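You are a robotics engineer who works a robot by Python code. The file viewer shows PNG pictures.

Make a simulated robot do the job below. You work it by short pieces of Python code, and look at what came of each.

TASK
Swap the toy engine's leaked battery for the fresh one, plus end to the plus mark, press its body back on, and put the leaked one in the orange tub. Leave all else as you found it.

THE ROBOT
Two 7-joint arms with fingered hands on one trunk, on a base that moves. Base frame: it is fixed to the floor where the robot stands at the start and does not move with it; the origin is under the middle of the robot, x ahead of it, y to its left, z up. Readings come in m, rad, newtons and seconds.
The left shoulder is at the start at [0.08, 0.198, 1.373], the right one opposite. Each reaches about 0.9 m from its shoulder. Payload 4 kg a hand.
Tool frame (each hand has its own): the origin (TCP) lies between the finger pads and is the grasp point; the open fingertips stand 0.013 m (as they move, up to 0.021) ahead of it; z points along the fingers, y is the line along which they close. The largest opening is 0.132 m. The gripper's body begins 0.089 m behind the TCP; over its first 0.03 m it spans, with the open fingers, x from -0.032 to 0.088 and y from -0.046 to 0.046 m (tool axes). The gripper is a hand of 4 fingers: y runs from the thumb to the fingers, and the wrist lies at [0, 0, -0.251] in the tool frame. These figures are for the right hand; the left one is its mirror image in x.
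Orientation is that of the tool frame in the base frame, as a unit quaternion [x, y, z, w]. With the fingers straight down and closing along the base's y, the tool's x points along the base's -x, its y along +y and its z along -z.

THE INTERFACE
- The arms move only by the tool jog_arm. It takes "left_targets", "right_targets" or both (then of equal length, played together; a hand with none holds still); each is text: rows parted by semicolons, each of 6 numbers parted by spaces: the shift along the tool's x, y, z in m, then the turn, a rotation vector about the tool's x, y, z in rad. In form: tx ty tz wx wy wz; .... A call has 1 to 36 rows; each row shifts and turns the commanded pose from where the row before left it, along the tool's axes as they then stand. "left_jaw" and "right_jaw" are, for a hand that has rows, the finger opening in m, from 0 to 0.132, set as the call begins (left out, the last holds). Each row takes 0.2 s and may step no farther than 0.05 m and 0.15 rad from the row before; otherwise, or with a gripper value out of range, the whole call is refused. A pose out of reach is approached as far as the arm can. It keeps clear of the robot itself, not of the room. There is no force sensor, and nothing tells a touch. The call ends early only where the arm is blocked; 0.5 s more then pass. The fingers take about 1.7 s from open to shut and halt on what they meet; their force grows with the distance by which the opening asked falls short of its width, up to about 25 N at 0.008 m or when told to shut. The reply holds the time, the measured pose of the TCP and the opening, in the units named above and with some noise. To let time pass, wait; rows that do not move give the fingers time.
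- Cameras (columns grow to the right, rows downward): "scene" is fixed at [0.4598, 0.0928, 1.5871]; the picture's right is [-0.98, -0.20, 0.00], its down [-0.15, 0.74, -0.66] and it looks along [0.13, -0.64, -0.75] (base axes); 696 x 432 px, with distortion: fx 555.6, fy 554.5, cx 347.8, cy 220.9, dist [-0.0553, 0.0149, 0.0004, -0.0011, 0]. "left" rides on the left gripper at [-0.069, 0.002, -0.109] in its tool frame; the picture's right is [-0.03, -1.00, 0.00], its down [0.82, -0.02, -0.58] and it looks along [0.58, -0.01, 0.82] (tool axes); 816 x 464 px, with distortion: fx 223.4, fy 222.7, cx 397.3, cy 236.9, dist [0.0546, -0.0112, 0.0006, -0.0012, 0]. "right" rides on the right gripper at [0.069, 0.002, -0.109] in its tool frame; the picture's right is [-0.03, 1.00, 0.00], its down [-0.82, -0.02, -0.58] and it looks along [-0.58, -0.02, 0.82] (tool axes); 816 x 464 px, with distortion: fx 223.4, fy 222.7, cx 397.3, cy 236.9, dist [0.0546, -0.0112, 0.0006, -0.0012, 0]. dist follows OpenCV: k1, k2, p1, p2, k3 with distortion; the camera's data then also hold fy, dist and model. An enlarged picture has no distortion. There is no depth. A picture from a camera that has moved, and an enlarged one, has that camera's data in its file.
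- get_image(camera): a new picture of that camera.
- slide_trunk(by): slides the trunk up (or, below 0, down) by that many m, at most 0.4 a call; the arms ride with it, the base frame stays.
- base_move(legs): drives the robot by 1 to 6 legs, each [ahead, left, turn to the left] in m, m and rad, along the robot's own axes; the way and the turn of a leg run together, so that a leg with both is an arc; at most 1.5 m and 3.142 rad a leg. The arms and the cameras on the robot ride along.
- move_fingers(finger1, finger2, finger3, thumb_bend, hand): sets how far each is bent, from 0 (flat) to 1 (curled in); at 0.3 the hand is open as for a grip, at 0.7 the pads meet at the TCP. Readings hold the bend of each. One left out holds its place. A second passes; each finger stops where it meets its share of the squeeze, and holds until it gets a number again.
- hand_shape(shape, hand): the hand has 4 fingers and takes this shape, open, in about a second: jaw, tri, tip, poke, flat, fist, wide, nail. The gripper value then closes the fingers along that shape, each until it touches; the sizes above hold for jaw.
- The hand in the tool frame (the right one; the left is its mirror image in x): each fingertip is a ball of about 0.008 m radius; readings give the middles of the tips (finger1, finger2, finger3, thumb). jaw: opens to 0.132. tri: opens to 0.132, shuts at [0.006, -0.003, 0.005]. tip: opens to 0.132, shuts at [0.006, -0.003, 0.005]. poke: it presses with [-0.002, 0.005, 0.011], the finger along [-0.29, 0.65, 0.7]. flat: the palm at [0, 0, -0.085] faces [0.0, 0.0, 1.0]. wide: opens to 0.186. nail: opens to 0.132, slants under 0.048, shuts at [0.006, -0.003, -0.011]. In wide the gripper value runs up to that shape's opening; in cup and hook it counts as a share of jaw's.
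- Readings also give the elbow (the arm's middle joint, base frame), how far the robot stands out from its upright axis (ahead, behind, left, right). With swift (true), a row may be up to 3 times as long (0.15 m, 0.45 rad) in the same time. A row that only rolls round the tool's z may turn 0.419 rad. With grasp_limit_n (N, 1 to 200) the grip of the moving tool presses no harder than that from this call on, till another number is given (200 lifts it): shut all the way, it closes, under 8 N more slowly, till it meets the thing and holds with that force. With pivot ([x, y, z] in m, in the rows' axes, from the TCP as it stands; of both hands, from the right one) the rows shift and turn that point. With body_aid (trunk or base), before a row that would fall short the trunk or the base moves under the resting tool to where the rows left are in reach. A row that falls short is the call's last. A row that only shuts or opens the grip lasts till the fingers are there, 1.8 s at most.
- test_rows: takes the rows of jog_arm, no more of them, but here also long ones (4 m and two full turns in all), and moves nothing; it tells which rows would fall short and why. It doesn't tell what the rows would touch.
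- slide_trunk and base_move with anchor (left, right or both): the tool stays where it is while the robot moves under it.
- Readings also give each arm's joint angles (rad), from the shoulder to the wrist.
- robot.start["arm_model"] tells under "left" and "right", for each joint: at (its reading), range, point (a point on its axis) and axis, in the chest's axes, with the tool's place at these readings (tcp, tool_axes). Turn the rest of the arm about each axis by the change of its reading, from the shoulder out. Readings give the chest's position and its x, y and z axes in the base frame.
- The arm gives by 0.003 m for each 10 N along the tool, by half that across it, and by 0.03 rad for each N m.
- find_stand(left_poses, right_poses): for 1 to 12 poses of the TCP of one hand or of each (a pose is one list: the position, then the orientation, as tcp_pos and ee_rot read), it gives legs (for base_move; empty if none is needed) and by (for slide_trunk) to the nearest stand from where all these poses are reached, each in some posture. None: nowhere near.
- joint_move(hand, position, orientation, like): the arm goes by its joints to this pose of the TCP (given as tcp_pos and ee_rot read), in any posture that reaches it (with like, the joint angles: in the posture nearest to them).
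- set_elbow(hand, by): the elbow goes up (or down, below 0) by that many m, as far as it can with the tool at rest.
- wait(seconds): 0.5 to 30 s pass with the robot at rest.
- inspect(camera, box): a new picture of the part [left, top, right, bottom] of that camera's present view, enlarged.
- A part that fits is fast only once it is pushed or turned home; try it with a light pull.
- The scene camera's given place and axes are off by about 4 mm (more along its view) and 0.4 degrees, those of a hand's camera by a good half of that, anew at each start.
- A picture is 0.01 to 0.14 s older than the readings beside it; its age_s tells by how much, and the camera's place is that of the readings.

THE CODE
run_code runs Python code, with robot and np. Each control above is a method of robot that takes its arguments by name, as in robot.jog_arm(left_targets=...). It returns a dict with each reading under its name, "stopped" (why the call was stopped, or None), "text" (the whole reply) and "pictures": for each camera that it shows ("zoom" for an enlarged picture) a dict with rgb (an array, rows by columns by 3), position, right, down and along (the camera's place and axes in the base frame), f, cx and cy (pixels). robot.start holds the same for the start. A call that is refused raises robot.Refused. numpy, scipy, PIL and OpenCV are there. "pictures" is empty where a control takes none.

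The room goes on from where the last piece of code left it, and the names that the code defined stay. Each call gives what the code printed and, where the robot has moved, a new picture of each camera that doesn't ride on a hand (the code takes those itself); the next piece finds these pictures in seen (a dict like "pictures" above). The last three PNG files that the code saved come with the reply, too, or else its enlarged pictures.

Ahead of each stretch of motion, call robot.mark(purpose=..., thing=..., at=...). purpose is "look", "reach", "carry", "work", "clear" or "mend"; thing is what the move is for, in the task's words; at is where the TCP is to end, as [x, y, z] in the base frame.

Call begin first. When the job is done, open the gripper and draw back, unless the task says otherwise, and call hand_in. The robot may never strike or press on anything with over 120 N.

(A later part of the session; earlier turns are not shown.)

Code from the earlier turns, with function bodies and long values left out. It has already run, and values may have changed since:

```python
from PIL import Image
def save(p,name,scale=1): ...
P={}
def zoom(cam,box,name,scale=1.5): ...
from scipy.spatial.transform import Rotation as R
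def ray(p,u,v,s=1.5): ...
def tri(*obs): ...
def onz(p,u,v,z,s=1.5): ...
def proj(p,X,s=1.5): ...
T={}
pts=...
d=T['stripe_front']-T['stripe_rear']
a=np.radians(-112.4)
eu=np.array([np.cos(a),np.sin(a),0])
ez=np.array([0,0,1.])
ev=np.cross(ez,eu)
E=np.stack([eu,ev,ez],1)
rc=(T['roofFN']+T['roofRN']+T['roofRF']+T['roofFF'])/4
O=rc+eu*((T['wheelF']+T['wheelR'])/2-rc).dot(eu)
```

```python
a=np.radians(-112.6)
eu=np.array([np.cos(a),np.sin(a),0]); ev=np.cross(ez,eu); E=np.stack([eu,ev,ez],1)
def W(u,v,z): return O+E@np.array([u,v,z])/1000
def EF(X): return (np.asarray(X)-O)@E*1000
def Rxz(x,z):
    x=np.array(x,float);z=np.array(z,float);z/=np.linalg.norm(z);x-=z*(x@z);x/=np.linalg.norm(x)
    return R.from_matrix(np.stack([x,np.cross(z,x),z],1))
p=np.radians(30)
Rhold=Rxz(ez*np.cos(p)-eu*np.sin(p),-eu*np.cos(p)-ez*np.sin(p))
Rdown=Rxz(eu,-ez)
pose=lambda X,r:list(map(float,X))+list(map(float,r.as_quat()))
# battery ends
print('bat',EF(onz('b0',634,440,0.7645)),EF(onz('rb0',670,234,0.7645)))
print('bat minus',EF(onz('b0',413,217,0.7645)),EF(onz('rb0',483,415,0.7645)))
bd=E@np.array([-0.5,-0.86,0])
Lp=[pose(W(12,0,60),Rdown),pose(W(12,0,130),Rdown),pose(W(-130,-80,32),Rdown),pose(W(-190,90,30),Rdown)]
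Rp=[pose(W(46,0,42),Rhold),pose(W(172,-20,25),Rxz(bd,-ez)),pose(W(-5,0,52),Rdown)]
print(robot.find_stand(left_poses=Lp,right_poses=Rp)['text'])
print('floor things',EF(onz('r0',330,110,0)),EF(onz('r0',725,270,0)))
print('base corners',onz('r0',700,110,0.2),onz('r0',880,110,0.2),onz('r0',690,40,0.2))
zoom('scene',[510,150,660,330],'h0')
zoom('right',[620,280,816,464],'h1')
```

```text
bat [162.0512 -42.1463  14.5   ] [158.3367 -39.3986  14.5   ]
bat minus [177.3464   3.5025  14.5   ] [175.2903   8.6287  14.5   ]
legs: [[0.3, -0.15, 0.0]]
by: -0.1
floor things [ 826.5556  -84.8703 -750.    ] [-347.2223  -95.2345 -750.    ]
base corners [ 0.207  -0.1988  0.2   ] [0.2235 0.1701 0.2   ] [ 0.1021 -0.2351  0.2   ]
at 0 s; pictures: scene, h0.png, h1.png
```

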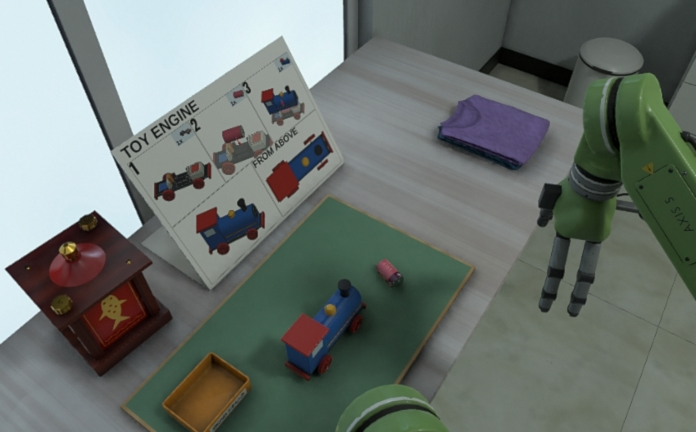

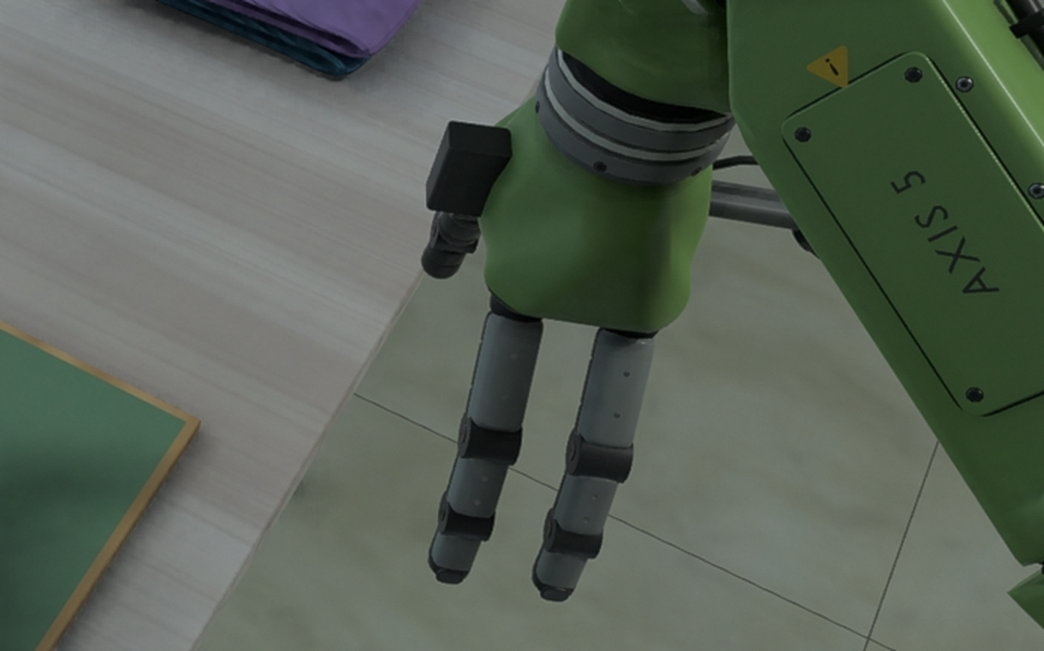

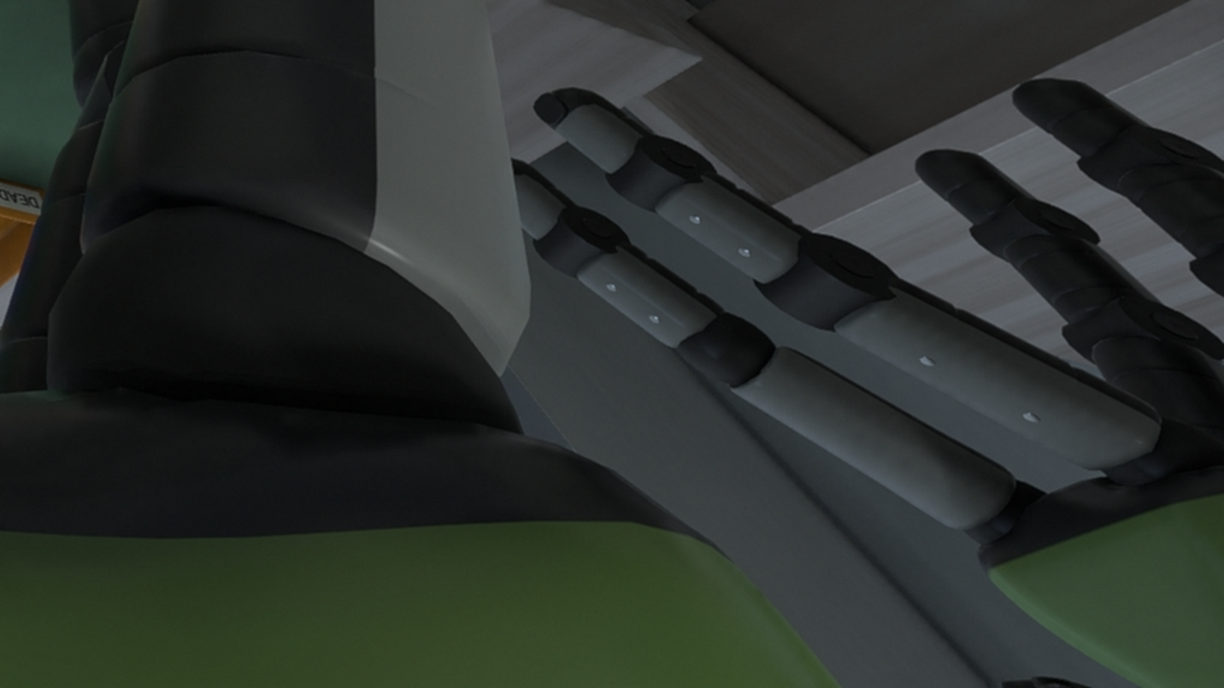

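```python
st=robot.start
def toolframe(rd,h): return np.array(rd[h+'_tcp_pos']),R.from_quat(rd[h+'_ee_rot'])
def toolplane(pic,rd,h,u,v,x,s=1.5):
    t,r=toolframe(rd,h); o,d=ray(pic,u,v,s); o=r.inv().apply(o-t); d=r.inv().apply(d)
    return (o+d*(x-o[0])/d[0])*1000
for uv in [(800,285),(830,298),(835,365),(820,530),(773,290),(788,345),(755,450),(890,380),(895,520),(385,275),(345,345),(375,520),(408,320),(440,480),(290,370)]:
    print(uv,toolplane('l0',st,'left',*uv,-0.018),toolplane('l0',st,'left',*uv,-0.027))
zoom('left',[470,160,630,390],'h2')
AM=robot.start['arm_model']
def fk(h,q):
    m=AM[h]; Rm=np.eye(3); t=np.zeros(3); pts=[]
    for i in range(7):
        ax=np.array(m['axis'][i]); ax/=np.linalg.norm(ax); pt=np.array(m['point'][i])
        pts.append(Rm@pt+t)
        Ri=R.from_rotvec(ax*(q[i]-m['at'][i])).as_matrix()
        t=Rm@(pt-Ri@pt)+t; Rm=Rm@Ri
    return Rm@np.array(m['tcp'])+t, Rm@np.array(m['tool_axes']).T, np.array(pts)
from scipy.optimize import least_squares
def ik(h,X,r,chest,head,q0):
    Rc=R.from_euler('z',head); Xc=Rc.inv().apply(X-chest); rc=(Rc.inv()*r)
    lo,hi=np.array(AM[h]['range']).T
    def f(q):
        x,m,_=fk(h,q); return np.r_[(x-Xc)*10,(R.from_matrix(m)*rc.inv()).as_rotvec(),0.01*(q-q0)]
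    s=least_squares(f,np.clip(q0,lo+1e-3,hi-1e-3),bounds=(lo,hi))
    return s.x,np.linalg.norm(s.fun[:6]),Rc.apply(fk(h,s.x)[2])+chest
def chain(h,poses,chest,head,q,X0,r0,n=6):
    for X,r in poses:
        for k in range(1,n+1):
            rr=R.from_rotvec((r*r0.inv()).as_rotvec()*k/n)*r0
            q,e,pts=ik(h,X0+(X-X0)*k/n,rr,chest,head,q)
        X0,r0=X,r
        print(h,EF(X).round(),q.round(2),round(e,4),'elbow',EF(pts[3]).round())
bd=E@np.array([-0.33,-0.944,0])
for (u0,v0,dz) in [(0,-490,0),(0,-500,-0.1)]:
    print(u0,v0,dz)
    head=a+np.pi/2; chest=W(u0,v0,0); chest[2]=1.3737+dz
    for h,poses in [('left',[(W(12,0,130),Rdown),(W(12,0,60),Rdown),(W(-130,-80,32),Rdown),(W(-190,90,30),Rdown)]),('right',[(W(140,0,100),Rhold),(W(46,0,42),Rhold),(W(168,-18,100),Rxz(bd,-ez)),(W(168,-18,25),Rxz(bd,-ez)),(W(-5,0,52),Rdown)])]:
        q=np.array(AM[h]['at']); x,m,_=fk(h,q); Rc=R.from_euler('z',head)
        chain(h,poses,chest,head,q,Rc.apply(x)+chest,Rc*R.from_matrix(m))
```

```text
(800, 285) [-18.     -78.6116  12.7219] [-27.     -64.7357  -8.7032]
(830, 298) [-18.     -83.5498   1.5072] [-27.     -68.8075 -17.9504]
(835, 365) [-18.     -62.2015 -38.868 ] [-27.     -51.2045 -51.2423]
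(820, 530) [-18.     -34.9743 -81.8164] [-27.     -28.754  -86.6558]
(773, 290) [-18.     -66.3246   7.6694] [-27.     -54.6043 -12.8693]
(788, 345) [-18.     -54.5471 -29.8283] [-27.     -44.893  -43.7885]
(755, 450) [-18.     -31.0277 -67.0248] [-27.     -25.4998 -74.4593]
(890, 380) [-18.     -71.8683 -44.5216] [-27.     -59.1754 -55.904 ]
(895, 520) [-18.     -47.5775 -79.7765] [-27.     -39.1461 -84.9738]
(385, 275) [-18.      77.9725  12.0855] [-27.      64.3776  -9.228 ]
(345, 345) [-18.      64.6746 -34.6951] [-27.      53.4126 -47.8014]
(375, 520) [-18.      32.5277 -81.2724] [-27.      26.9055 -86.2073]
(408, 320) [-18.      55.1145 -20.8181] [-27.      45.5297 -36.359 ]
(440, 480) [-18.      25.6171 -74.5259] [-27.      21.2073 -80.6444]
(290, 370) [-18.      70.3704 -45.489 ] [-27.      58.1092 -56.7017]
0 -490 0
left [ 12.   0. 130.] [-0.47  0.48 -0.19  1.58  2.24  2.39 -0.43] 0.0 elbow [-126. -269.  325.]
left [12.  0. 60.] [-0.47  0.5  -0.26  1.41  2.46  2.03 -0.21] 0.0 elbow [-128. -273.  322.]
left [-130.  -80.   32.] [-0.2   0.12 -0.26  1.82  2.44  2.07 -0.5 ] 0.0 elbow [-192. -381.  286.]
left [-190.   90.   30.] [-0.02  0.68 -0.3   1.07  2.6   1.75 -0.52] 0.0001 elbow [-195. -209.  352.]
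right [140.   0. 100.] [ 0.27  0.55 -0.21  1.15  2.86  2.53  1.85] 0.3567 elbow [ 244. -239.  336.]
right [46.  0. 42.] [-0.07  0.5  -0.21  1.24  2.86  2.16  2.36] 0.6558 elbow [ 185. -251.  326.]
right [168. -18. 100.] [-0.07  0.2  -0.06  1.72  2.25  2.37  1.09] 0.0 elbow [ 190. -320.  298.]
right [168. -18.  25.] [-0.07  0.24 -0.16  1.55  2.49  1.99  1.32] 0.0 elbow [ 190. -324.  296.]
right [-5. -0. 52.] [-0.46  0.43 -0.15  1.35  2.48  2.   -0.21] 0.0 elbow [ 130. -276.  320.]
0 -500 -0.1
left [ 12.   0. 130.] [-0.46  0.24  0.56  1.26  1.84  2.86 -0.83] 0.0001 elbow [-116. -256.  270.]
left [12.  0. 60.] [-0.46  0.32  0.25  1.35  2.17  2.48 -0.5 ] 0.0 elbow [-122. -268.  241.]
left [-130.  -80.   32.] [-0.2  -0.14  0.38  1.71  2.12  2.55 -0.83] 0.0 elbow [-188. -371.  203.]
left [-190.   90.   30.] [-0.02  0.48  0.14  1.13  2.37  2.19 -0.75] 0.0 elbow [-195. -217.  260.]
right [140.   0. 100.] [ 0.33  0.51 -0.2   1.41  2.86  2.83  1.81] 0.1475 elbow [ 251. -262.  229.]
right [46.  0. 42.] [ 0.03  0.53 -0.21  1.38  2.86  2.54  2.15] 0.4404 elbow [ 202. -249.  232.]
right [168. -18. 100.] [-0.07 -0.12  0.8   1.34  1.96  2.73  0.8 ] 0.0 elbow [ 188. -307.  250.]
right [168. -18.  25.] [-0.07 -0.03  0.49  1.4   2.25  2.38  1.08] 0.0 elbow [ 189. -320.  222.]
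right [-5. -0. 52.] [-0.45  0.12  0.65  1.06  2.3   2.3  -0.4 ] 0.0 elbow [ 126. -275.  262.]
at 0 s; pictures: h2.png
```

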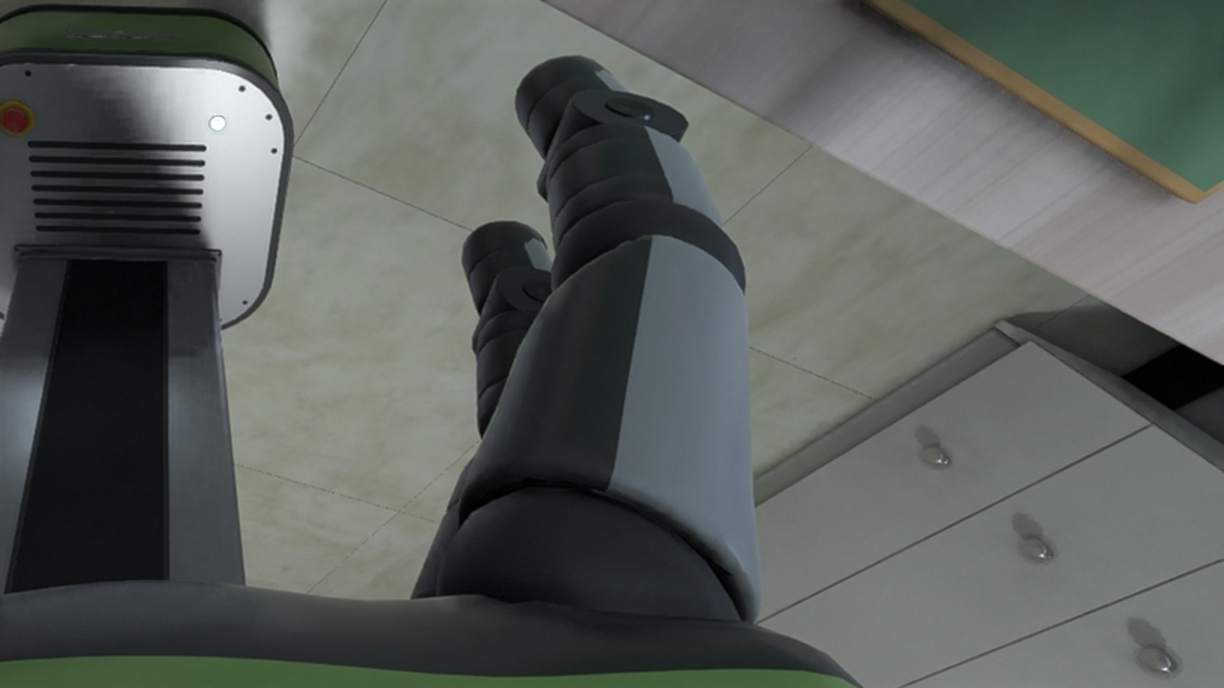

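```python
from PIL import ImageDraw
def crop(name,box,out,k=3,grid=20,gain=1.0):
    im=Image.open(name+'.png').convert('RGB').crop(box); im=im.resize((im.width*k,im.height*k),Image.BICUBIC)
    if gain!=1: im=Image.fromarray((255*np.clip((np.asarray(im)/255.)**0.7*gain,0,1)).astype(np.uint8))
    d=ImageDraw.Draw(im)
    for x in range((box[0]//grid+1)*grid,box[2],grid):
        d.line([((x-box[0]+.5)*k,0),((x-box[0]+.5)*k,8)],fill='yellow'); d.text(((x-box[0])*k-8,10),str(x),fill='yellow')
    for y in range((box[1]//grid+1)*grid,box[3],grid):
        d.line([(0,(y-box[1]+.5)*k),(8,(y-box[1]+.5)*k)],fill='yellow'); d.text((10,(y-box[1])*k-4),str(y),fill='yellow')
    im.save(out)
crop('c1',(490,180,790,470),'x1.png',3,20,1.2)
crop('c1',(220,280,520,580),'x2.png',3,20,1.2)
```

```text
at 0 s; pictures: x1.png, x2.png
```

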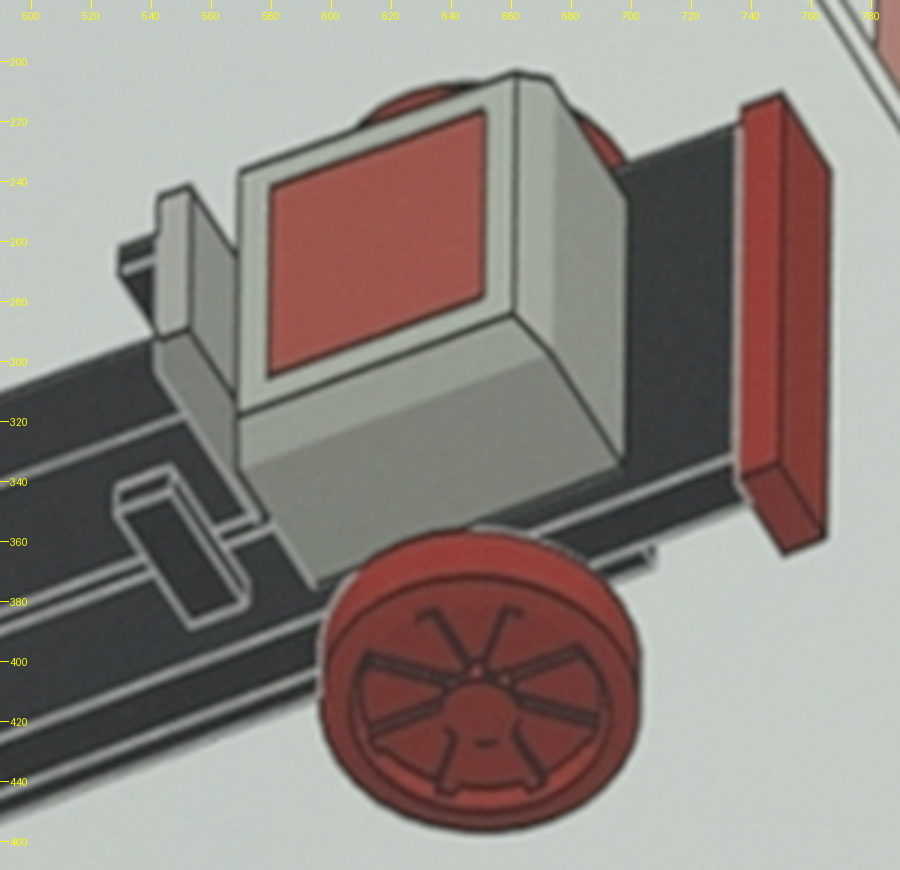

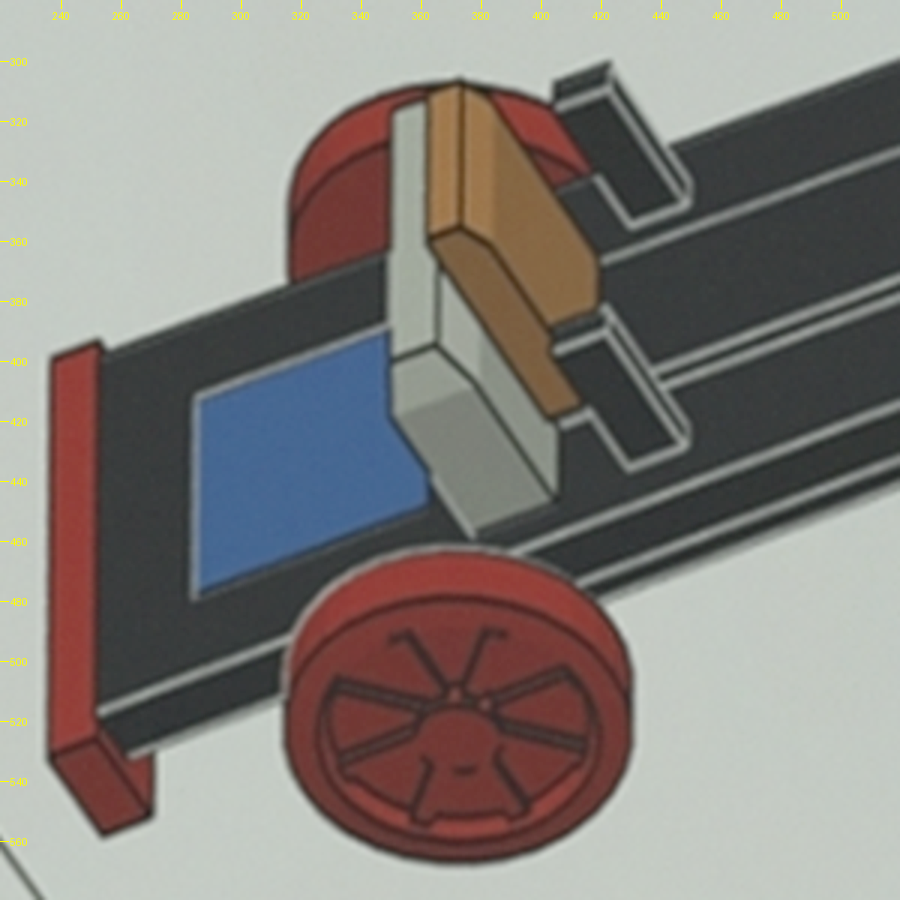

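```python
c1=lambda x,y:(490+x/3,180+y/3); c2=lambda x,y:(220+x/3,280+y/3)
K3=np.array([[77.5,23.5,27.5],[82,23.5,27.5],[82,23.5,17.5],[82,-23.5,17.5],[77.5,-23.5,17.5],[77.5,-23.5,27.5],[82,-23.5,27.5],[45,-33,20],
 [-82,23.5,27.5],[-77.5,23.5,27.5],[-82,-23.5,27.5],[-77.5,-23.5,27.5],[-82,-23.5,17.5],[-77.5,-23.5,17.5],[-45,-33,20]])
K2=np.array([c1(742,106),c1(782,92),c1(831,168),c1(826,538),c1(785,553),c1(740,478),c1(779,464),c1(480,705),
 c2(52,357),c2(100,341),c2(49,756),c2(96,738),c2(104,836),c2(153,817),c2(459,730)])
def cp(m,X):
    M=np.r_[m,1].reshape(3,4); h=np.c_[np.atleast_2d(X),np.ones(len(np.atleast_2d(X)))]@M.T; return h[:,:2]/h[:,2:]
A=np.linalg.lstsq(np.c_[K3,np.ones(len(K3))],K2,rcond=None)[0].T
s=least_squares(lambda m:np.r_[(cp(m,K3)-K2).ravel(),m[10]*1000],np.r_[A.ravel(),0,0,0]); m=s.x; print(np.abs(s.fun).max())
def sym(far,near):
    s=least_squares(lambda x:np.r_[cp(m,[x[0],x[1],x[2]])[0]-far,cp(m,[x[0],-x[1],x[2]])[0]-near],[0,10,30]); return s.x.round(1),np.abs(s.fun).max().round(1)
print('block top front',sym(c1(516,72),c1(514,314)))
print('block top rear',sym(c1(240,172),c1(238,415)))
print('block shoulder front',sym(c1(552,78),c1(550,352)))
print('block bottom front',sym(c1(627,197),c1(624,466)))
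print('plus plate top front',sym(c1(190,185),c1(189,328)))
print('plus plate top rear',sym(c1(158,197),c1(157,340)))
print('front prong top outer rear',sym(c1(120,262),c1(115,497)),sym(c1(120,246),c1(115,508)))
print('rear prong top',sym(c2(554,82),c2(554,352)),sym(c2(610,64),c2(608,335)),sym(c2(556,108),c2(554,328)))
print('rear prong bottom inner/outer',sym(c2(692,203),c2(689,420)))
print('spring top front',sym(c2(462,80),c2(461,224)),'shoulder',sym(c2(492,97),c2(491,243)),'bottom',sym(c2(600,262),c2(553,418)))
print('wall top rear',sym(c2(393,111),c2(392,361)))
print('blue',sym(c2(196,396),c2(194,598)))
print('deck',sym(c2(104,355),c2(99,712)))
```

```text
5.220942435758957
block top front (array([62.5, 15.3, 47.4]), np.float64(0.4))
block top rear (array([31.9, 15.1, 47.4]), np.float64(0.3))
block shoulder front (array([64.5, 17.3, 43.6]), np.float64(0.5))
block bottom front (array([64.5, 17.1, 27.9]), np.float64(0.3))
plus plate top front (array([29.7,  8.9, 53.3]), np.float64(0.2))
plus plate top rear (array([26.2,  8.9, 53.2]), np.float64(0.2))
front prong top outer rear (array([16.4, 14.6, 43. ]), np.float64(0.3)) (array([16.5, 16.2, 43.3]), np.float64(0.2))
rear prong top (array([-23. ,  16.4,  43. ]), np.float64(0.4)) (array([-17.4,  16.5,  42.7]), np.float64(0.1)) (array([-23. ,  13.4,  42.9]), np.float64(0.0))
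rear prong bottom inner/outer (array([-17. ,  13.3,  27.9]), np.float64(0.1))
spring top front (array([-26.9,   8.7,  53.2]), np.float64(0.0)) shoulder (array([-25.5,   8.8,  50.2]), np.float64(0.0)) bottom (array([-28. ,   9.5,  29.4]), np.float64(7.6))
wall top rear (array([-37.3,  15.1,  47.2]), np.float64(0.2))
blue (array([-67.5,  12.1,  28. ]), np.float64(0.1))
deck (array([-76.9,  21.3,  27.8]), np.float64(0.6))
at 0 s; pictures: none, as the robot has not moved
```

```python
p=np.radians(58)
Rhold=Rxz(eu*np.sin(p)-ez*np.cos(p),-eu*np.cos(p)-ez*np.sin(p))
for (u0,v0,dz) in [(20,-485,0)]:
    head=a+np.pi/2; chest=W(u0,v0,0); chest[2]=1.3737+dz
    for h,poses in [('left',[(W(8,0,135),Rdown),(W(8,0,60),Rdown),(W(-130,-80,32),Rdown),(W(-190,90,30),Rdown)]),('right',[(W(106,0,101),Rhold),(W(69,0,42),Rhold),(W(168,-18,100),Rxz(bd,-ez)),(W(168,-18,25),Rxz(bd,-ez)),(W(0,0,52),Rdown)])]:
        q=np.array(AM[h]['at']); x,m_,_=fk(h,q); Rc=R.from_euler('z',head)
        chain(h,poses,chest,head,q,Rc.apply(x)+chest,Rc*R.from_matrix(m_))
th=head-0.003; d=R.from_euler('z',-0.003).apply(W(20,-485,0)-[0.0018,-0.0025,0])[:2]
V=np.array([[np.sin(th),-(1-np.cos(th))],[1-np.cos(th),np.sin(th)]])/th
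leg=list(np.linalg.solve(V,d))+[th]; print(d,leg)
```

```text
left [  8.  -0. 135.] [-0.43  0.44 -0.18  1.66  2.18  2.47 -0.53] 0.0 elbow [-117. -272.  318.]
left [ 8. -0. 60.] [-0.43  0.45 -0.26  1.48  2.44  2.07 -0.27] 0.0 elbow [-120. -279.  315.]
left [-130.  -80.   32.] [-0.15  0.09 -0.26  1.85  2.44  2.07 -0.55] 0.0 elbow [-175. -384.  285.]
left [-190.   90.   30.] [ 0.02  0.66 -0.3   1.11  2.59  1.77 -0.57] 0.0 elbow [-183. -210.  347.]
right [106.   0. 101.] [ 0.03  0.32 -0.2   1.63  2.86  2.23 -0.73] 0.0682 elbow [ 219. -298.  302.]
right [69.  0. 42.] [-0.13  0.36 -0.21  1.45  2.86  1.98 -0.52] 0.2088 elbow [ 201. -288.  306.]
right [168. -18. 100.] [-0.12  0.24 -0.15  1.78  2.25  2.38  1.14] 0.0 elbow [ 205. -318.  297.]
right [168. -18.  25.] [-0.12  0.26 -0.23  1.6   2.49  1.99  1.37] 0.0 elbow [ 206. -322.  295.]
right [ 0.  0. 52.] [-0.49  0.48 -0.23  1.38  2.48  2.   -0.17] 0.0 elbow [ 144. -271.  321.]
[ 0.1307 -0.1848] [np.float64(0.1657105917385347), np.float64(-0.15638495521297205), np.float64(-0.39744441095071836)]
at 0 s; pictures: none, as the robot has not moved
```

```python
def margin(h,X,r,chest,head,q0):
    lo,hi=np.array(AM[h]['range']).T
    Rc=R.from_euler('z',head); Xc=Rc.inv().apply(X-chest); rc=(Rc.inv()*r)
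    best=(-1,None,None)
    for q3 in np.arange(-0.35,1.5,0.15):
        def f(q):
            x,m,_=fk(h,q); return np.r_[(x-Xc)*10,(R.from_matrix(m)*rc.inv()).as_rotvec(),(q[2]-q3)]
        s=least_squares(f,q0,method='lm')
        if np.linalg.norm(s.fun)<1e-4:
            mg=min((s.x-lo).min(),(hi-s.x).min())
            if mg>best[0]: best=(mg,s.x,EF(Rc.apply(fk(h,s.x)[2][3])+chest))
    return best
for (u0,v0,dz) in [(20,-485,-0.1),(20,-485,-0.15),(20,-485,-0.2),(100,-485,-0.1),(100,-485,-0.15),(100,-485,-0.2)]:
    chest=W(u0,v0,0); chest[2]=1.3737+dz; print(u0,v0,dz)
    for h,X,r,q0 in [('right',W(69,0,42),Rhold,[-0.13,0.3,0.3,1.45,2.7,2.2,-0.6]),('right',W(106,0,101),Rhold,[-0.13,0.3,0.3,1.45,2.7,2.2,-0.6]),('right',W(110,0,120),Rdown,[-0.13,0.3,0.3,1.45,2.2,2.4,-0.6]),('left',W(8,0,135),Rdown,[-0.43,0.44,0.2,1.66,2.18,2.47,-0.53]),('left',W(-190,90,30),Rdown,[0,0.5,0.1,1.2,2.4,2,-0.6])]:
        b=margin(h,X,r,chest,head,np.array(q0)); print('  ',h,round(b[0],2),None if b[1] is None else b[1].round(2),None if b[1] is None else b[2].round())
```

```text
20 -485 -0.1
   right -0.04 [-0.03  0.31 -0.2   1.76  2.9   2.26 -0.63] [ 213. -302.  201.]
   right 0.21 [ 0.06  0.28 -0.05  1.81  2.65  2.65 -0.89] [ 223. -288.  207.]
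   right 0.36 [-0.26 -0.26  1.3   0.86  2.21  2.43 -0.68] [ 186. -291.  308.]
   left 0.36 [-0.43 -0.13  1.3   0.72  2.22  2.42 -0.5 ] [-118. -274.  325.]
   left 0.53 [ 0.02  0.45  0.1   1.25  2.33  2.25 -0.83] [-183. -215.  248.]
20 -485 -0.15
   right 0.1 [-0.03  0.34 -0.2   1.88  2.76  2.5  -0.71] [ 212. -290.  155.]
   right 0.2 [ 0.06 -0.12  0.85  1.31  2.65  2.66 -0.89] [ 223. -287.  207.]
   right 0.21 [-0.26 -0.26  1.45  0.79  2.07  2.61 -0.82] [ 184. -285.  283.]
   left 0.21 [-0.43 -0.12  1.45  0.63  2.1   2.58 -0.61] [-115. -269.  303.]
   left 0.55 [ 0.02  0.22  0.7   0.91  2.29  2.31 -0.87] [-183. -214.  238.]
20 -485 -0.2
   right 0.2 [-0.03  0.02  0.55  1.52  2.67  2.64 -0.77] [ 212. -282.  134.]
   right 0.21 [ 0.06 -0.26  1.3   1.    2.65  2.65 -0.89] [ 223. -288.  208.]
   right -1 None None
   left -0.23 [-0.43 -0.04  1.45  0.68  1.62  3.1  -1.09] [-110. -257.  265.]
   left 0.5 [ 0.02  0.12  1.15  0.54  2.31  2.28 -0.85] [-183. -215.  243.]
100 -485 -0.1
   right -0.12 [-0.23  0.34 -0.2   1.72  2.98  2.09 -0.37] [ 271. -295.  204.]
   right 0.07 [-0.14  0.36 -0.2   1.88  2.79  2.43 -0.56] [ 279. -285.  207.]
   right 0.41 [-0.43 -0.1   1.15  0.85  2.2   2.45 -0.52] [ 235. -273.  305.]
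   left 0.34 [-0.26 -0.25  1.3   0.89  2.14  2.53 -0.75] [ -68. -288.  309.]
   left 0.51 [ 0.18  0.48  0.1   1.2   2.35  2.22 -0.97] [-135. -211.  254.]
100 -485 -0.15
   right -0.0 [-0.23  0.37 -0.2   1.83  2.86  2.3  -0.42] [ 268. -284.  159.]
   right 0.21 [-0.14  0.2   0.25  1.72  2.65  2.65 -0.66] [ 277. -270.  174.]
   right 0.23 [-0.43 -0.09  1.3   0.78  2.05  2.63 -0.66] [ 232. -267.  281.]
   left -0.12 [-0.26 -0.18  1.3   0.96  1.73  2.98 -1.16] [ -64. -274.  268.]
   left 0.55 [ 0.18  0.25  0.7   0.86  2.31  2.28 -1.01] [-135. -210.  244.]
100 -485 -0.2
   right 0.15 [-0.23  0.43 -0.2   1.93  2.71  2.54 -0.51] [ 264. -267.  116.]
   right 0.18 [-0.14 -0.11  1.    1.25  2.68  2.61 -0.64] [ 278. -273.  180.]
   right -0.58 [-0.43 -0.07  1.45  0.67  1.28  3.44 -1.43] [ 229. -261.  261.]
   left -1 None None
   left 0.51 [ 0.18  0.19  1.    0.66  2.26  2.35 -1.06] [-135. -208.  231.]
at 0 s; pictures: none, as the robot has not moved
```

```python
for (u0,v0,dz) in [(-20,-485,-0.15),(-60,-485,-0.15),(-20,-520,-0.15),(-20,-520,-0.17),(-20,-485,-0.17),(-60,-485,-0.13)]:
    chest=W(u0,v0,0); chest[2]=1.3737+dz; print(u0,v0,dz)
    for h,X,r,q0 in [('right',W(69,0,42),Rhold,[-0.13,0.3,0.3,1.45,2.7,2.2,-0.6]),('right',W(106,0,101),Rhold,[-0.13,0.3,0.3,1.45,2.7,2.2,-0.6]),('right',W(110,0,110),Rdown,[-0.13,0.3,0.3,1.45,2.2,2.4,-0.6]),('left',W(8,0,135),Rdown,[-0.43,0.44,0.2,1.66,2.18,2.47,-0.53]),('left',W(-130,-80,110),Rdown,[0,0.2,0.5,1.2,2.2,2.4,-0.6])]:
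        b=margin(h,X,r,chest,head,np.array(q0)); print('  ',h,round(b[0],2),None if b[1] is None else b[1].round(2),None if b[1] is None else b[2].round())
```

```text
-20 -485 -0.15
   right 0.18 [ 0.06  0.35 -0.2   1.87  2.68  2.61 -0.88] [ 184. -290.  155.]
   right 0.18 [ 0.15 -0.18  1.    1.17  2.62  2.68 -1.02] [ 195. -290.  221.]
   right 0.21 [-0.16 -0.31  1.45  0.82  2.09  2.58 -0.89] [ 158. -292.  277.]
   left 0.23 [-0.51  0.    1.3   0.68  2.05  2.63 -0.58] [-135. -257.  296.]
   left 0.02 [-0.27 -0.61  1.45  1.22  1.86  2.85 -1.02] [-205. -357.  251.]
-60 -485 -0.15
   right 0.2 [ 0.16  0.06  0.4   1.5   2.67  2.63 -1.  ] [ 155. -292.  172.]
   right 0.18 [ 0.25 -0.21  1.15  0.99  2.61  2.68 -1.14] [ 166. -289.  240.]
   right 0.21 [-0.06 -0.33  1.45  0.85  2.08  2.6  -1.  ] [ 129. -294.  275.]
   left 0.36 [-0.58  0.1   1.3   0.53  2.16  2.5  -0.4 ] [-156. -250.  314.]
   left 0.06 [-0.38 -0.56  1.45  1.16  1.9   2.81 -0.87] [-236. -348.  254.]
-20 -520 -0.15
   right 0.12 [ 0.06  0.44 -0.2   1.73  2.74  2.52 -0.83] [ 185. -294.  168.]
   right 0.21 [ 0.14  0.01  0.85  1.12  2.65  2.65 -0.99] [ 198. -291.  224.]
   right 0.29 [-0.15 -0.11  1.3   0.77  2.1   2.57 -0.89] [ 154. -293.  278.]
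   left 0.36 [-0.47  0.15  1.3   0.44  2.21  2.43 -0.46] [-129. -268.  323.]
   left 0.13 [-0.24 -0.48  1.45  1.05  1.96  2.73 -0.94] [-199. -362.  260.]
-20 -520 -0.17
   right 0.2 [ 0.06  0.46 -0.2   1.77  2.67  2.64 -0.88] [ 185. -289.  151.]
   right 0.19 [ 0.14 -0.03  1.    1.03  2.63  2.67 -1.  ] [ 198. -290.  221.]
   right 0.21 [-0.15 -0.13  1.45  0.63  2.12  2.55 -0.87] [ 154. -293.  281.]
   left 0.33 [-0.47  0.17  1.3   0.47  2.13  2.54 -0.54] [-128. -264.  308.]
   left -0.13 [-0.24 -0.44  1.45  1.08  1.72  2.99 -1.18] [-198. -355.  243.]
-20 -485 -0.17
   right 0.2 [ 0.06  0.06  0.4   1.56  2.67  2.63 -0.89] [ 184. -289.  153.]
   right 0.17 [ 0.15 -0.28  1.3   0.93  2.69  2.59 -0.97] [ 194. -293.  235.]
   right 0.13 [-0.16 -0.28  1.45  0.85  1.97  2.73 -1.01] [ 157. -286.  260.]
   left 0.21 [-0.51 -0.    1.45  0.52  2.09  2.59 -0.55] [-136. -258.  301.]
   left -1 None None
-60 -485 -0.13
   right 0.18 [ 0.16  0.34 -0.2   1.81  2.68  2.61 -0.99] [ 155. -293.  175.]
   right 0.2 [ 0.25 -0.17  1.    1.09  2.63  2.66 -1.13] [ 166. -290.  243.]
   right 0.26 [-0.06 -0.29  1.3   0.97  2.08  2.6  -1.  ] [ 129. -294.  274.]
   left 0.36 [-0.58  0.08  1.3   0.5   2.24  2.39 -0.32] [-158. -252.  330.]
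   left 0.21 [-0.38 -0.59  1.45  1.12  2.06  2.62 -0.71] [-238. -354.  272.]
at 0 s; pictures: none, as the robot has not moved
```

```python
S={'rd':robot.start}
def upd(r):
    if 'left_tcp_pos' in r: S['rd']=r
    if r.get('stopped'): print('STOPPED',r['stopped'])
    return r
def cur(h): return toolframe(S['rd'],h)
RE=R.from_matrix(E)
def show():
    rd=S['rd']
    for h in ('left','right'):
        t,r=cur(h)
        print(h,EF(t).round(1),'rot vs down',np.degrees((RE.inv()*r*Rdown.inv()*RE).as_rotvec()).round(2),'gap',rd[h+'_finger_gap'],'q',rd[h+'_joint angles'],'bend',rd[h+'_bend'])
    print('t',rd['clock'],'chest',rd['chest position'],rd['robot x, y, heading'])
def tips(h):
    t,r=cur(h); return EF(t+r.apply(np.array(S['rd'][h+'_fingertips'])))
def dense(start,wps,blend=0.6):
    # start,(wps): (pos,rot). returns dense path with rounded corners and its cost in row units
    Ps=[start]+list(wps); X=[];Q=[]; r0=start[1]
    for (p0,a0),(p1,a1) in zip(Ps[:-1],Ps[1:]):
        rv=(a1*a0.inv()).as_rotvec(); c=max(np.linalg.norm(p1-p0)/0.05,np.linalg.norm(rv)/0.15); n=max(2,int(c*60))
        for k in range(n):
            X.append(p0+(p1-p0)*k/n); q=(R.from_rotvec(rv*k/n)*a0).as_quat()
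            if Q and q@Q[-1]<0: q=-q
            Q.append(q)
    X.append(Ps[-1][0]); q=Ps[-1][1].as_quat(); Q.append(q if q@Q[-1]>0 else -q)
    Y=np.c_[np.array(X),np.array(Q)]; w=int(blend*60)
    if w>0 and len(wps)>1:
        Z=Y.copy()
        for i in range(len(Y)):
            k=min(w,i,len(Y)-1-i); Z[i]=Y[i-k:i+k+1].mean(0)
        Y=Z
    rr=R.from_quat(Y[:,3:]); c=np.maximum(np.linalg.norm(np.diff(Y[:,:3],axis=0),axis=1)/0.05,(rr[1:]*rr[:-1].inv()).magnitude()/0.15)
    return Y,np.r_[0,np.cumsum(c)]
def mkrows(start,wps,n=None,speed=0.8,blend=0.6,ramp=2):
    Y,c=dense(start,wps,blend)
    if n is None: n=max(2,int(np.ceil(c[-1]/speed+ramp)))
    k=np.arange(n); v=np.minimum(1,np.minimum((k+1)/(ramp+1),(n-k)/(ramp+1))); s=np.cumsum(v)/v.sum()*c[-1]
    Z=np.stack([np.interp(s,c,Y[:,j]) for j in range(7)],1)
    p,r=start; rows=[]
    for z in Z:
        r1=R.from_quat(z[3:]); rows.append(np.r_[r.inv().apply(z[:3]-p),(r.inv()*r1).as_rotvec()]); p,r=z[:3],r1
    return np.array(rows)
txt=lambda rows:'; '.join(' '.join('%.6f'%x for x in row) for row in rows)
def jog(L=None,Rr=None,test=False,**kw):
    a_={}
    if L is not None: a_['left_targets']=txt(L)
    if Rr is not None: a_['right_targets']=txt(Rr)
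    if test:
        r=robot.test_rows(**a_); print('TEST:',r['text']); return r
    r=upd(robot.jog_arm(**a_,**kw)); return r
def mark(purpose,thing,X): robot.mark(purpose=purpose,thing=thing,at=[round(float(x),4) for x in X])
d=R.from_euler('z',-0.003).apply(W(-60,-488,0)-[0.0018,-0.0025,0])[:2]
leg=[float(x) for x in np.linalg.solve(V,d)]+[float(th)]; print(leg)
mark('reach',"toy engine's body",W(-8,-35,168))
r=upd(robot.base_move(legs=[leg])); print(r['text']); show(); print(EF(np.r_[r['robot x, y, heading'][:2],0]))
```

```text
[0.17864796305079975, -0.07684465190951575, -0.39744441095071836]
clock: 2.2
left_tcp_pos: [0.5542, -0.341, 0.916]
left_ee_rot: [0.201, 0.98, 0.001, -0.002]
left_finger_gap: 0.132
left_shape: jaw
left_bend: [0.3, 0.3, 0.3, 0.3]
left_fingertips: [[-0.0171, 0.0745, 0.005], [0.0178, 0.0749, 0.0047], [0.0183, -0.0742, 0.0055], [-0.0183, -0.0736, 0.0059]]
left_joint angles: [-0.586, 0.433, -0.11, 1.686, 2.004, 2.69, -2.124]
left_elbow: [0.3983, -0.0897, 1.0739]
right_tcp_pos: [0.2411, -0.6048, 0.973]
right_ee_rot: [0.203, 0.979, 0.002, -0.001]
right_finger_gap: 0.1315
right_shape: jaw
right_bend: [0.3, 0.3, 0.3, 0.3]
right_fingertips: [[0.0176, 0.0732, 0.0046], [-0.0184, 0.0739, 0.0053], [-0.0179, -0.0744, 0.0049], [0.0186, -0.0744, 0.0047]]
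right_joint angles: [0.855, -0.796, 1.354, 1.438, 2.026, 2.662, -0.4]
right_elbow: [0.153, -0.3223, 1.133]
trunk travel left (down, up): [-0.782, 0.058]
robot x, y, heading: [0.1551, -0.1084, -0.413]
stands out: [0.552, 0.275, 0.289, 0.503]
chest position: [0.1591, -0.1147, 1.3736]
chest axes: [[0.9179, -0.3968, -0.0029], [0.3968, 0.9179, 0.002], [0.0018, -0.003, 1.0]]
left [  0.4 -37.  166. ] rot vs down [ -0.25  -0.14 -90.58] gap 0.132 q [-0.586, 0.433, -0.11, 1.686, 2.004, 2.69, -2.124] bend [0.3, 0.3, 0.3, 0.3]
right [ 364.3 -224.7  223. ] rot vs down [ -0.28   0.04 -90.83] gap 0.1315 q [0.855, -0.796, 1.354, 1.438, 2.026, 2.662, -0.4] bend [0.3, 0.3, 0.3, 0.3]
t 2.2 chest [0.1591, -0.1147, 1.3736] [0.1551, -0.1084, -0.413]
[ -60.9455 -494.8275 -750.    ]
at 2 s; pictures: scene
```

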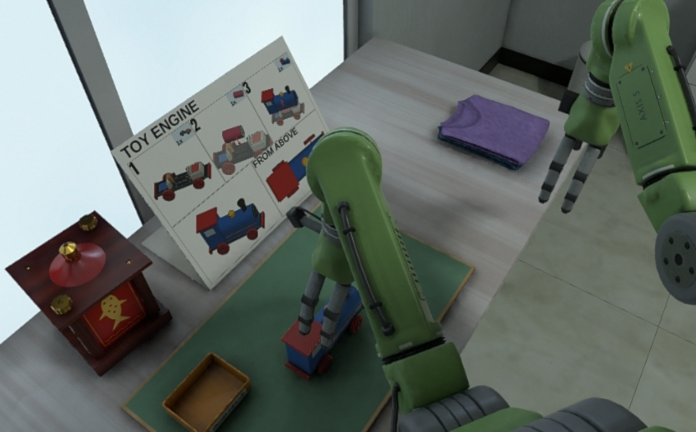

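```python
def shot(cam,name,scale=1.5):
    p=robot.get_image(camera=cam)['pictures'][cam]; P[name]=p; save(p,name+'.png',scale); return p
def zoomat(cam,X,half,name,scale=1.5,gain=1.0):
    p=robot.get_image(camera=cam)['pictures'][cam]; c=proj(p,X,1)[0]; H,Wd=p['rgb'].shape[:2]
    hx=half; hy=half*H/Wd
    cx=np.clip(c[0],hx,Wd-hx); cy=np.clip(c[1],hy,H-hy)
    z=robot.inspect(camera=cam,box=[int(round(cx-hx)),int(round(cy-hy)),int(round(cx+hx)),int(round(cy+hy))])['pictures']['zoom']; P[name]=z
    im=z['rgb']
    if gain!=1: im=(255*np.clip((im/255.)**0.7*gain,0,1)).astype(np.uint8)
    save({'rgb':im},name+'.png',scale); return z
shot('left','l1'); zoomat('left',W(0,0,50),150,'l1z'); shot('right','r1')
Lr=mkrows(cur('left'),[(W(8,0,132),Rdown)],n=16)
Rr=mkrows(cur('right'),[(W(106,0,231),Rhold)],n=16)
print(np.abs(Lr).max(0),np.abs(Rr).max(0))
jog(Lr,Rr,test=True)
```

```text
[0.0026 0.0027 0.0024 0.0003 0.0002 0.1129] [0.0235 0.0168 0.009  0.0312 0.031  0.1101]
TEST: right hand would fall short: row 3, 4 (row 3: the arm would meet the robot's body; short by 0.006 m and 0.035 rad; another posture of the arm reaches the last pose; with body_aid the robot looks for a place from which the rows are in reach)
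left fingertips at the last pose, as now bent (base frame): [[0.524, -0.315, 0.879], [0.51, -0.348, 0.879], [0.647, -0.405, 0.88], [0.661, -0.372, 0.88]]
right fingertips at the last pose, as now bent (base frame): [[0.474, -0.433, 0.968], [0.486, -0.405, 0.987], [0.622, -0.462, 0.988], [0.611, -0.49, 0.969]]
at 2 s; pictures: scene, l1.png, l1z.png, r1.png
```

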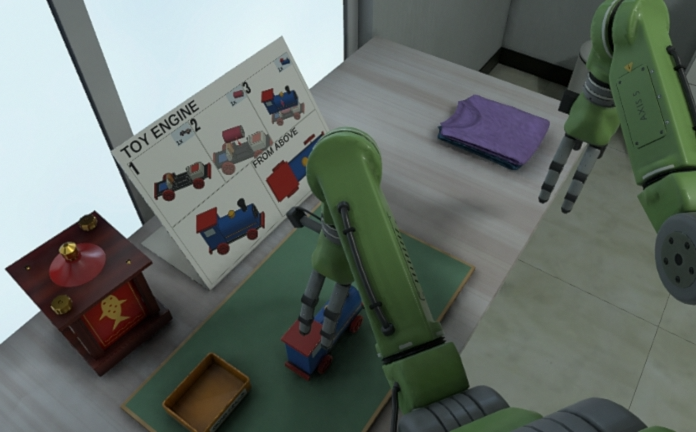

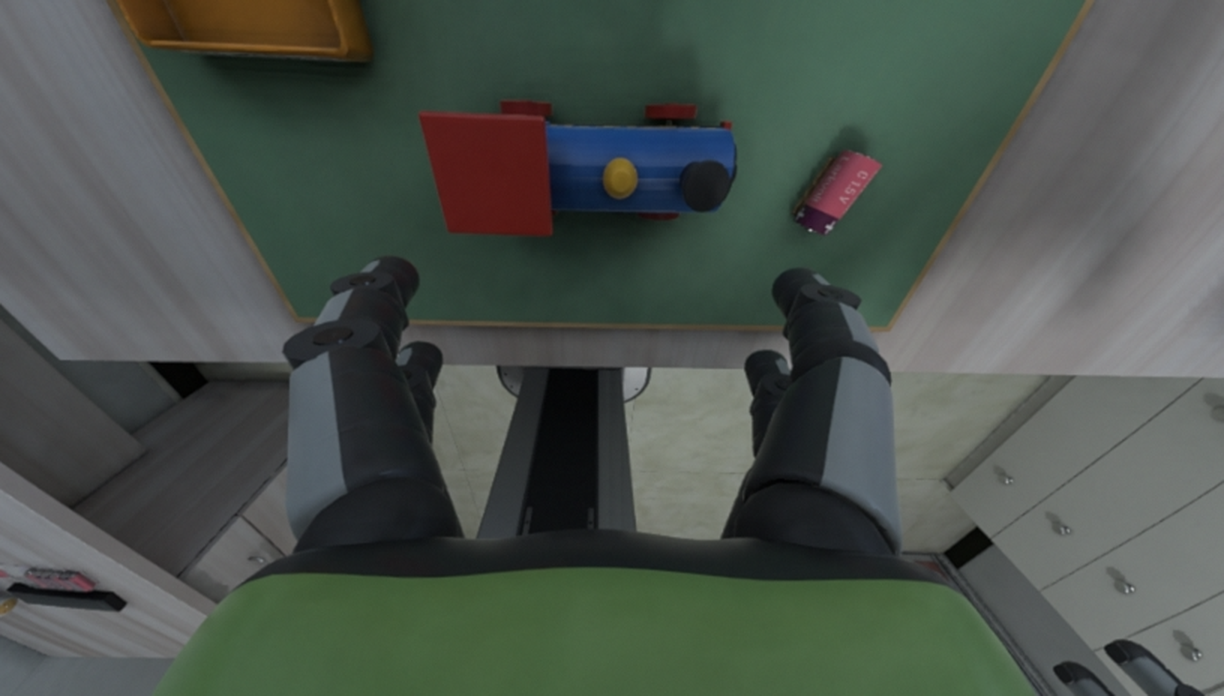

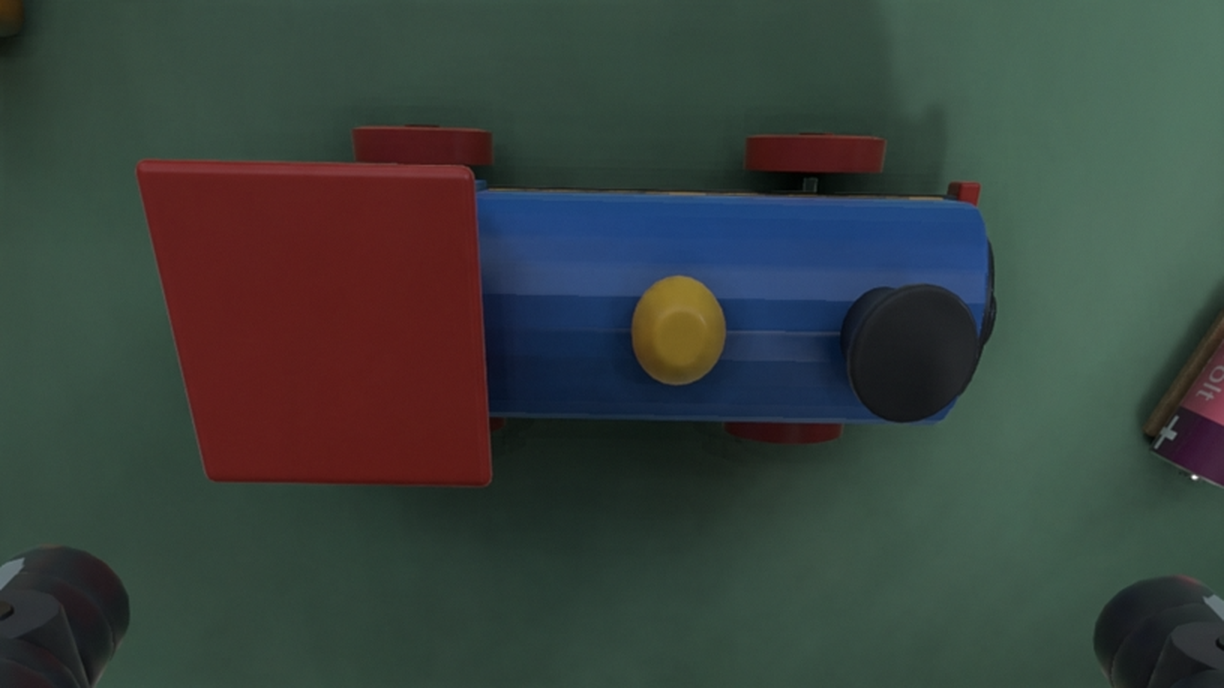

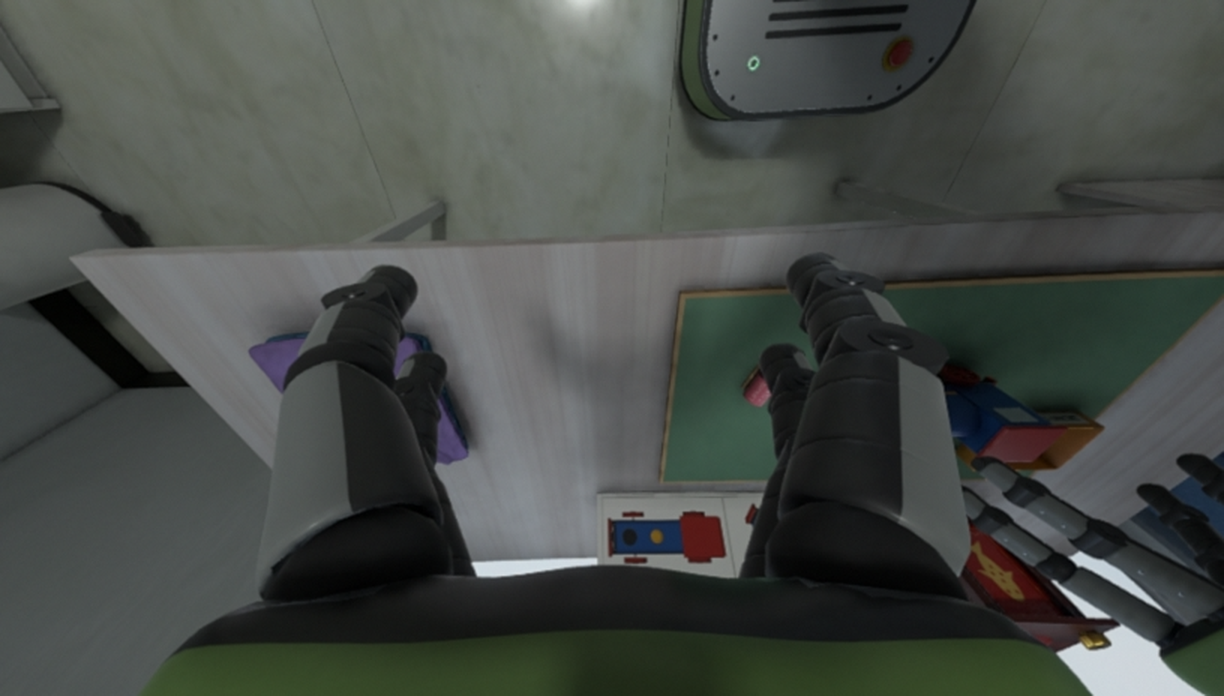

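```python
for k,uv in [('chim',(912,353)),('dome',(679,333)),('roofFN',(491,486)),('roofRN',(206,481)),('roofRF',(138,162)),('roofFF',(473,168))]:
    print(k,EF(T[k]).round(1),EF(onz('l1z',*uv,T[k][2])).round(1))
def slerp(r0,r1,f): return R.from_rotvec((r1*r0.inv()).as_rotvec()*f)*r0
t0,r0=cur('right')
for mid,f in [(W(340,-100,228),0.3),(W(360,-80,228),0.25),(W(310,-90,228),0.4)]:
    Rr=mkrows(cur('right'),[(mid,slerp(r0,Rhold,f)),(W(106,0,231),Rhold)],n=16,blend=2.5)
    print(np.abs(Rr).max(0)); jog(Lr,Rr,test=True)
```

```text
chim [ 51.4  -0.2 104.5] [ 50.4   5.7 104.5]
dome [12.  -0.4 89.2] [12.3  6.1 89.2]
roofFN [-24.9 -25.   95.4] [-22.4 -19.5  95.4]
roofRN [-78.6 -24.7  96. ] [-76.1 -19.1  96. ]
roofRF [-79.4  24.4  96.9] [-74.7  30.3  96.9]
roofFF [-25.   24.6  96.1] [-22.   30.1  96.1]
[0.0301 0.0095 0.0115 0.0312 0.031  0.1101]
TEST: every row is in reach
left fingertips at the last pose, as now bent (base frame): [[0.524, -0.315, 0.879], [0.51, -0.348, 0.879], [0.647, -0.405, 0.88], [0.661, -0.372, 0.88]]
right fingertips at the last pose, as now bent (base frame): [[0.474, -0.433, 0.968], [0.486, -0.405, 0.987], [0.622, -0.462, 0.988], [0.611, -0.49, 0.969]]
[0.0394 0.013  0.0116 0.0314 0.0312 0.1108]
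TEST: every row is in reach
left fingertips at the last pose, as now bent (base frame): [[0.524, -0.315, 0.879], [0.51, -0.348, 0.879], [0.647, -0.405, 0.88], [0.661, -0.372, 0.88]]
right fingertips at the last pose, as now bent (base frame): [[0.474, -0.434, 0.968], [0.486, -0.405, 0.987], [0.622, -0.462, 0.988], [0.611, -0.49, 0.969]]
[0.0254 0.0074 0.0117 0.0312 0.031  0.1101]
TEST: every row is in reach
left fingertips at the last pose, as now bent (base frame): [[0.524, -0.315, 0.879], [0.51, -0.348, 0.879], [0.647, -0.405, 0.88], [0.661, -0.372, 0.88]]
right fingertips at the last pose, as now bent (base frame): [[0.474, -0.433, 0.968], [0.486, -0.405, 0.987], [0.623, -0.462, 0.987], [0.611, -0.49, 0.968]]
at 2 s; pictures: scene
```

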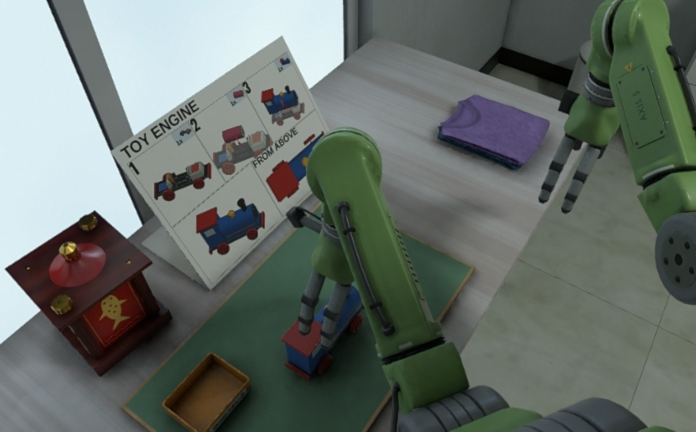

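```python
Lr=mkrows(cur('left'),[(W(10,4,136),Rdown)],n=16)
Rr=mkrows(cur('right'),[(W(310,-90,228),slerp(r0,Rhold,0.4)),(W(110,4,238),Rhold)],n=16,blend=2.5)
mark('reach',"toy engine's body and chassis",W(10,4,136))
jog(Lr,Rr,left_jaw=0.075,right_jaw=0.095); show()
RD={}
shot('left','l2'); RD['l2']=S['rd']; zoomat('left',W(0,0,70),170,'l2z'); shot('right','r2'); RD['r2']=S['rd']; zoomat('right',W(30,0,50),80,'r2z')
print(tips('left'),tips('right'),S['rd']['left_fingertips'],S['rd']['right_fingertips'])
```

```text
STOPPED stopped in row 1 (right hand): the arm was blocked (arm near the robot's body); the commanded pose is now the measured one
left [ -0.8 -37.6 166.8] rot vs down [ -0.18  -0.04 -90.72] gap 0.1148 q [-0.586, 0.435, -0.11, 1.684, 2.004, 2.688, -2.122] bend [0.37, 0.37, 0.37, 0.34]
right [ 363.8 -225.2  222.5] rot vs down [ -0.11   0.07 -90.83] gap 0.115 q [0.855, -0.794, 1.354, 1.438, 2.026, 2.662, -0.4] bend [0.38, 0.38, 0.38, 0.34]
t 2.8 chest [0.1571, -0.1129, 1.3725] [0.155, -0.1082, -0.413]
[[-61.9028 -18.0664 160.7509]
 [-61.6622 -54.8707 161.4368]
 [ 59.5294 -56.1891 160.4479]
 [ 61.2805 -20.305  161.761 ]] [[ 302.6897 -242.3338  216.5264]
 [ 303.003  -206.8347  216.3124]
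 [ 425.0009 -207.8999  216.4731]
 [ 425.4875 -243.4106  216.6856]] [[-0.0188, 0.0613, 0.0061], [0.018, 0.0606, 0.0055], [0.0178, -0.0606, 0.0063], [-0.0181, -0.0619, 0.0049]] [[0.018, 0.0608, 0.0061], [-0.0175, 0.061, 0.0063], [-0.0182, -0.061, 0.0059], [0.0173, -0.062, 0.0057]]
at 4 s; pictures: scene, l2z.png, r2.png, r2z.png
```

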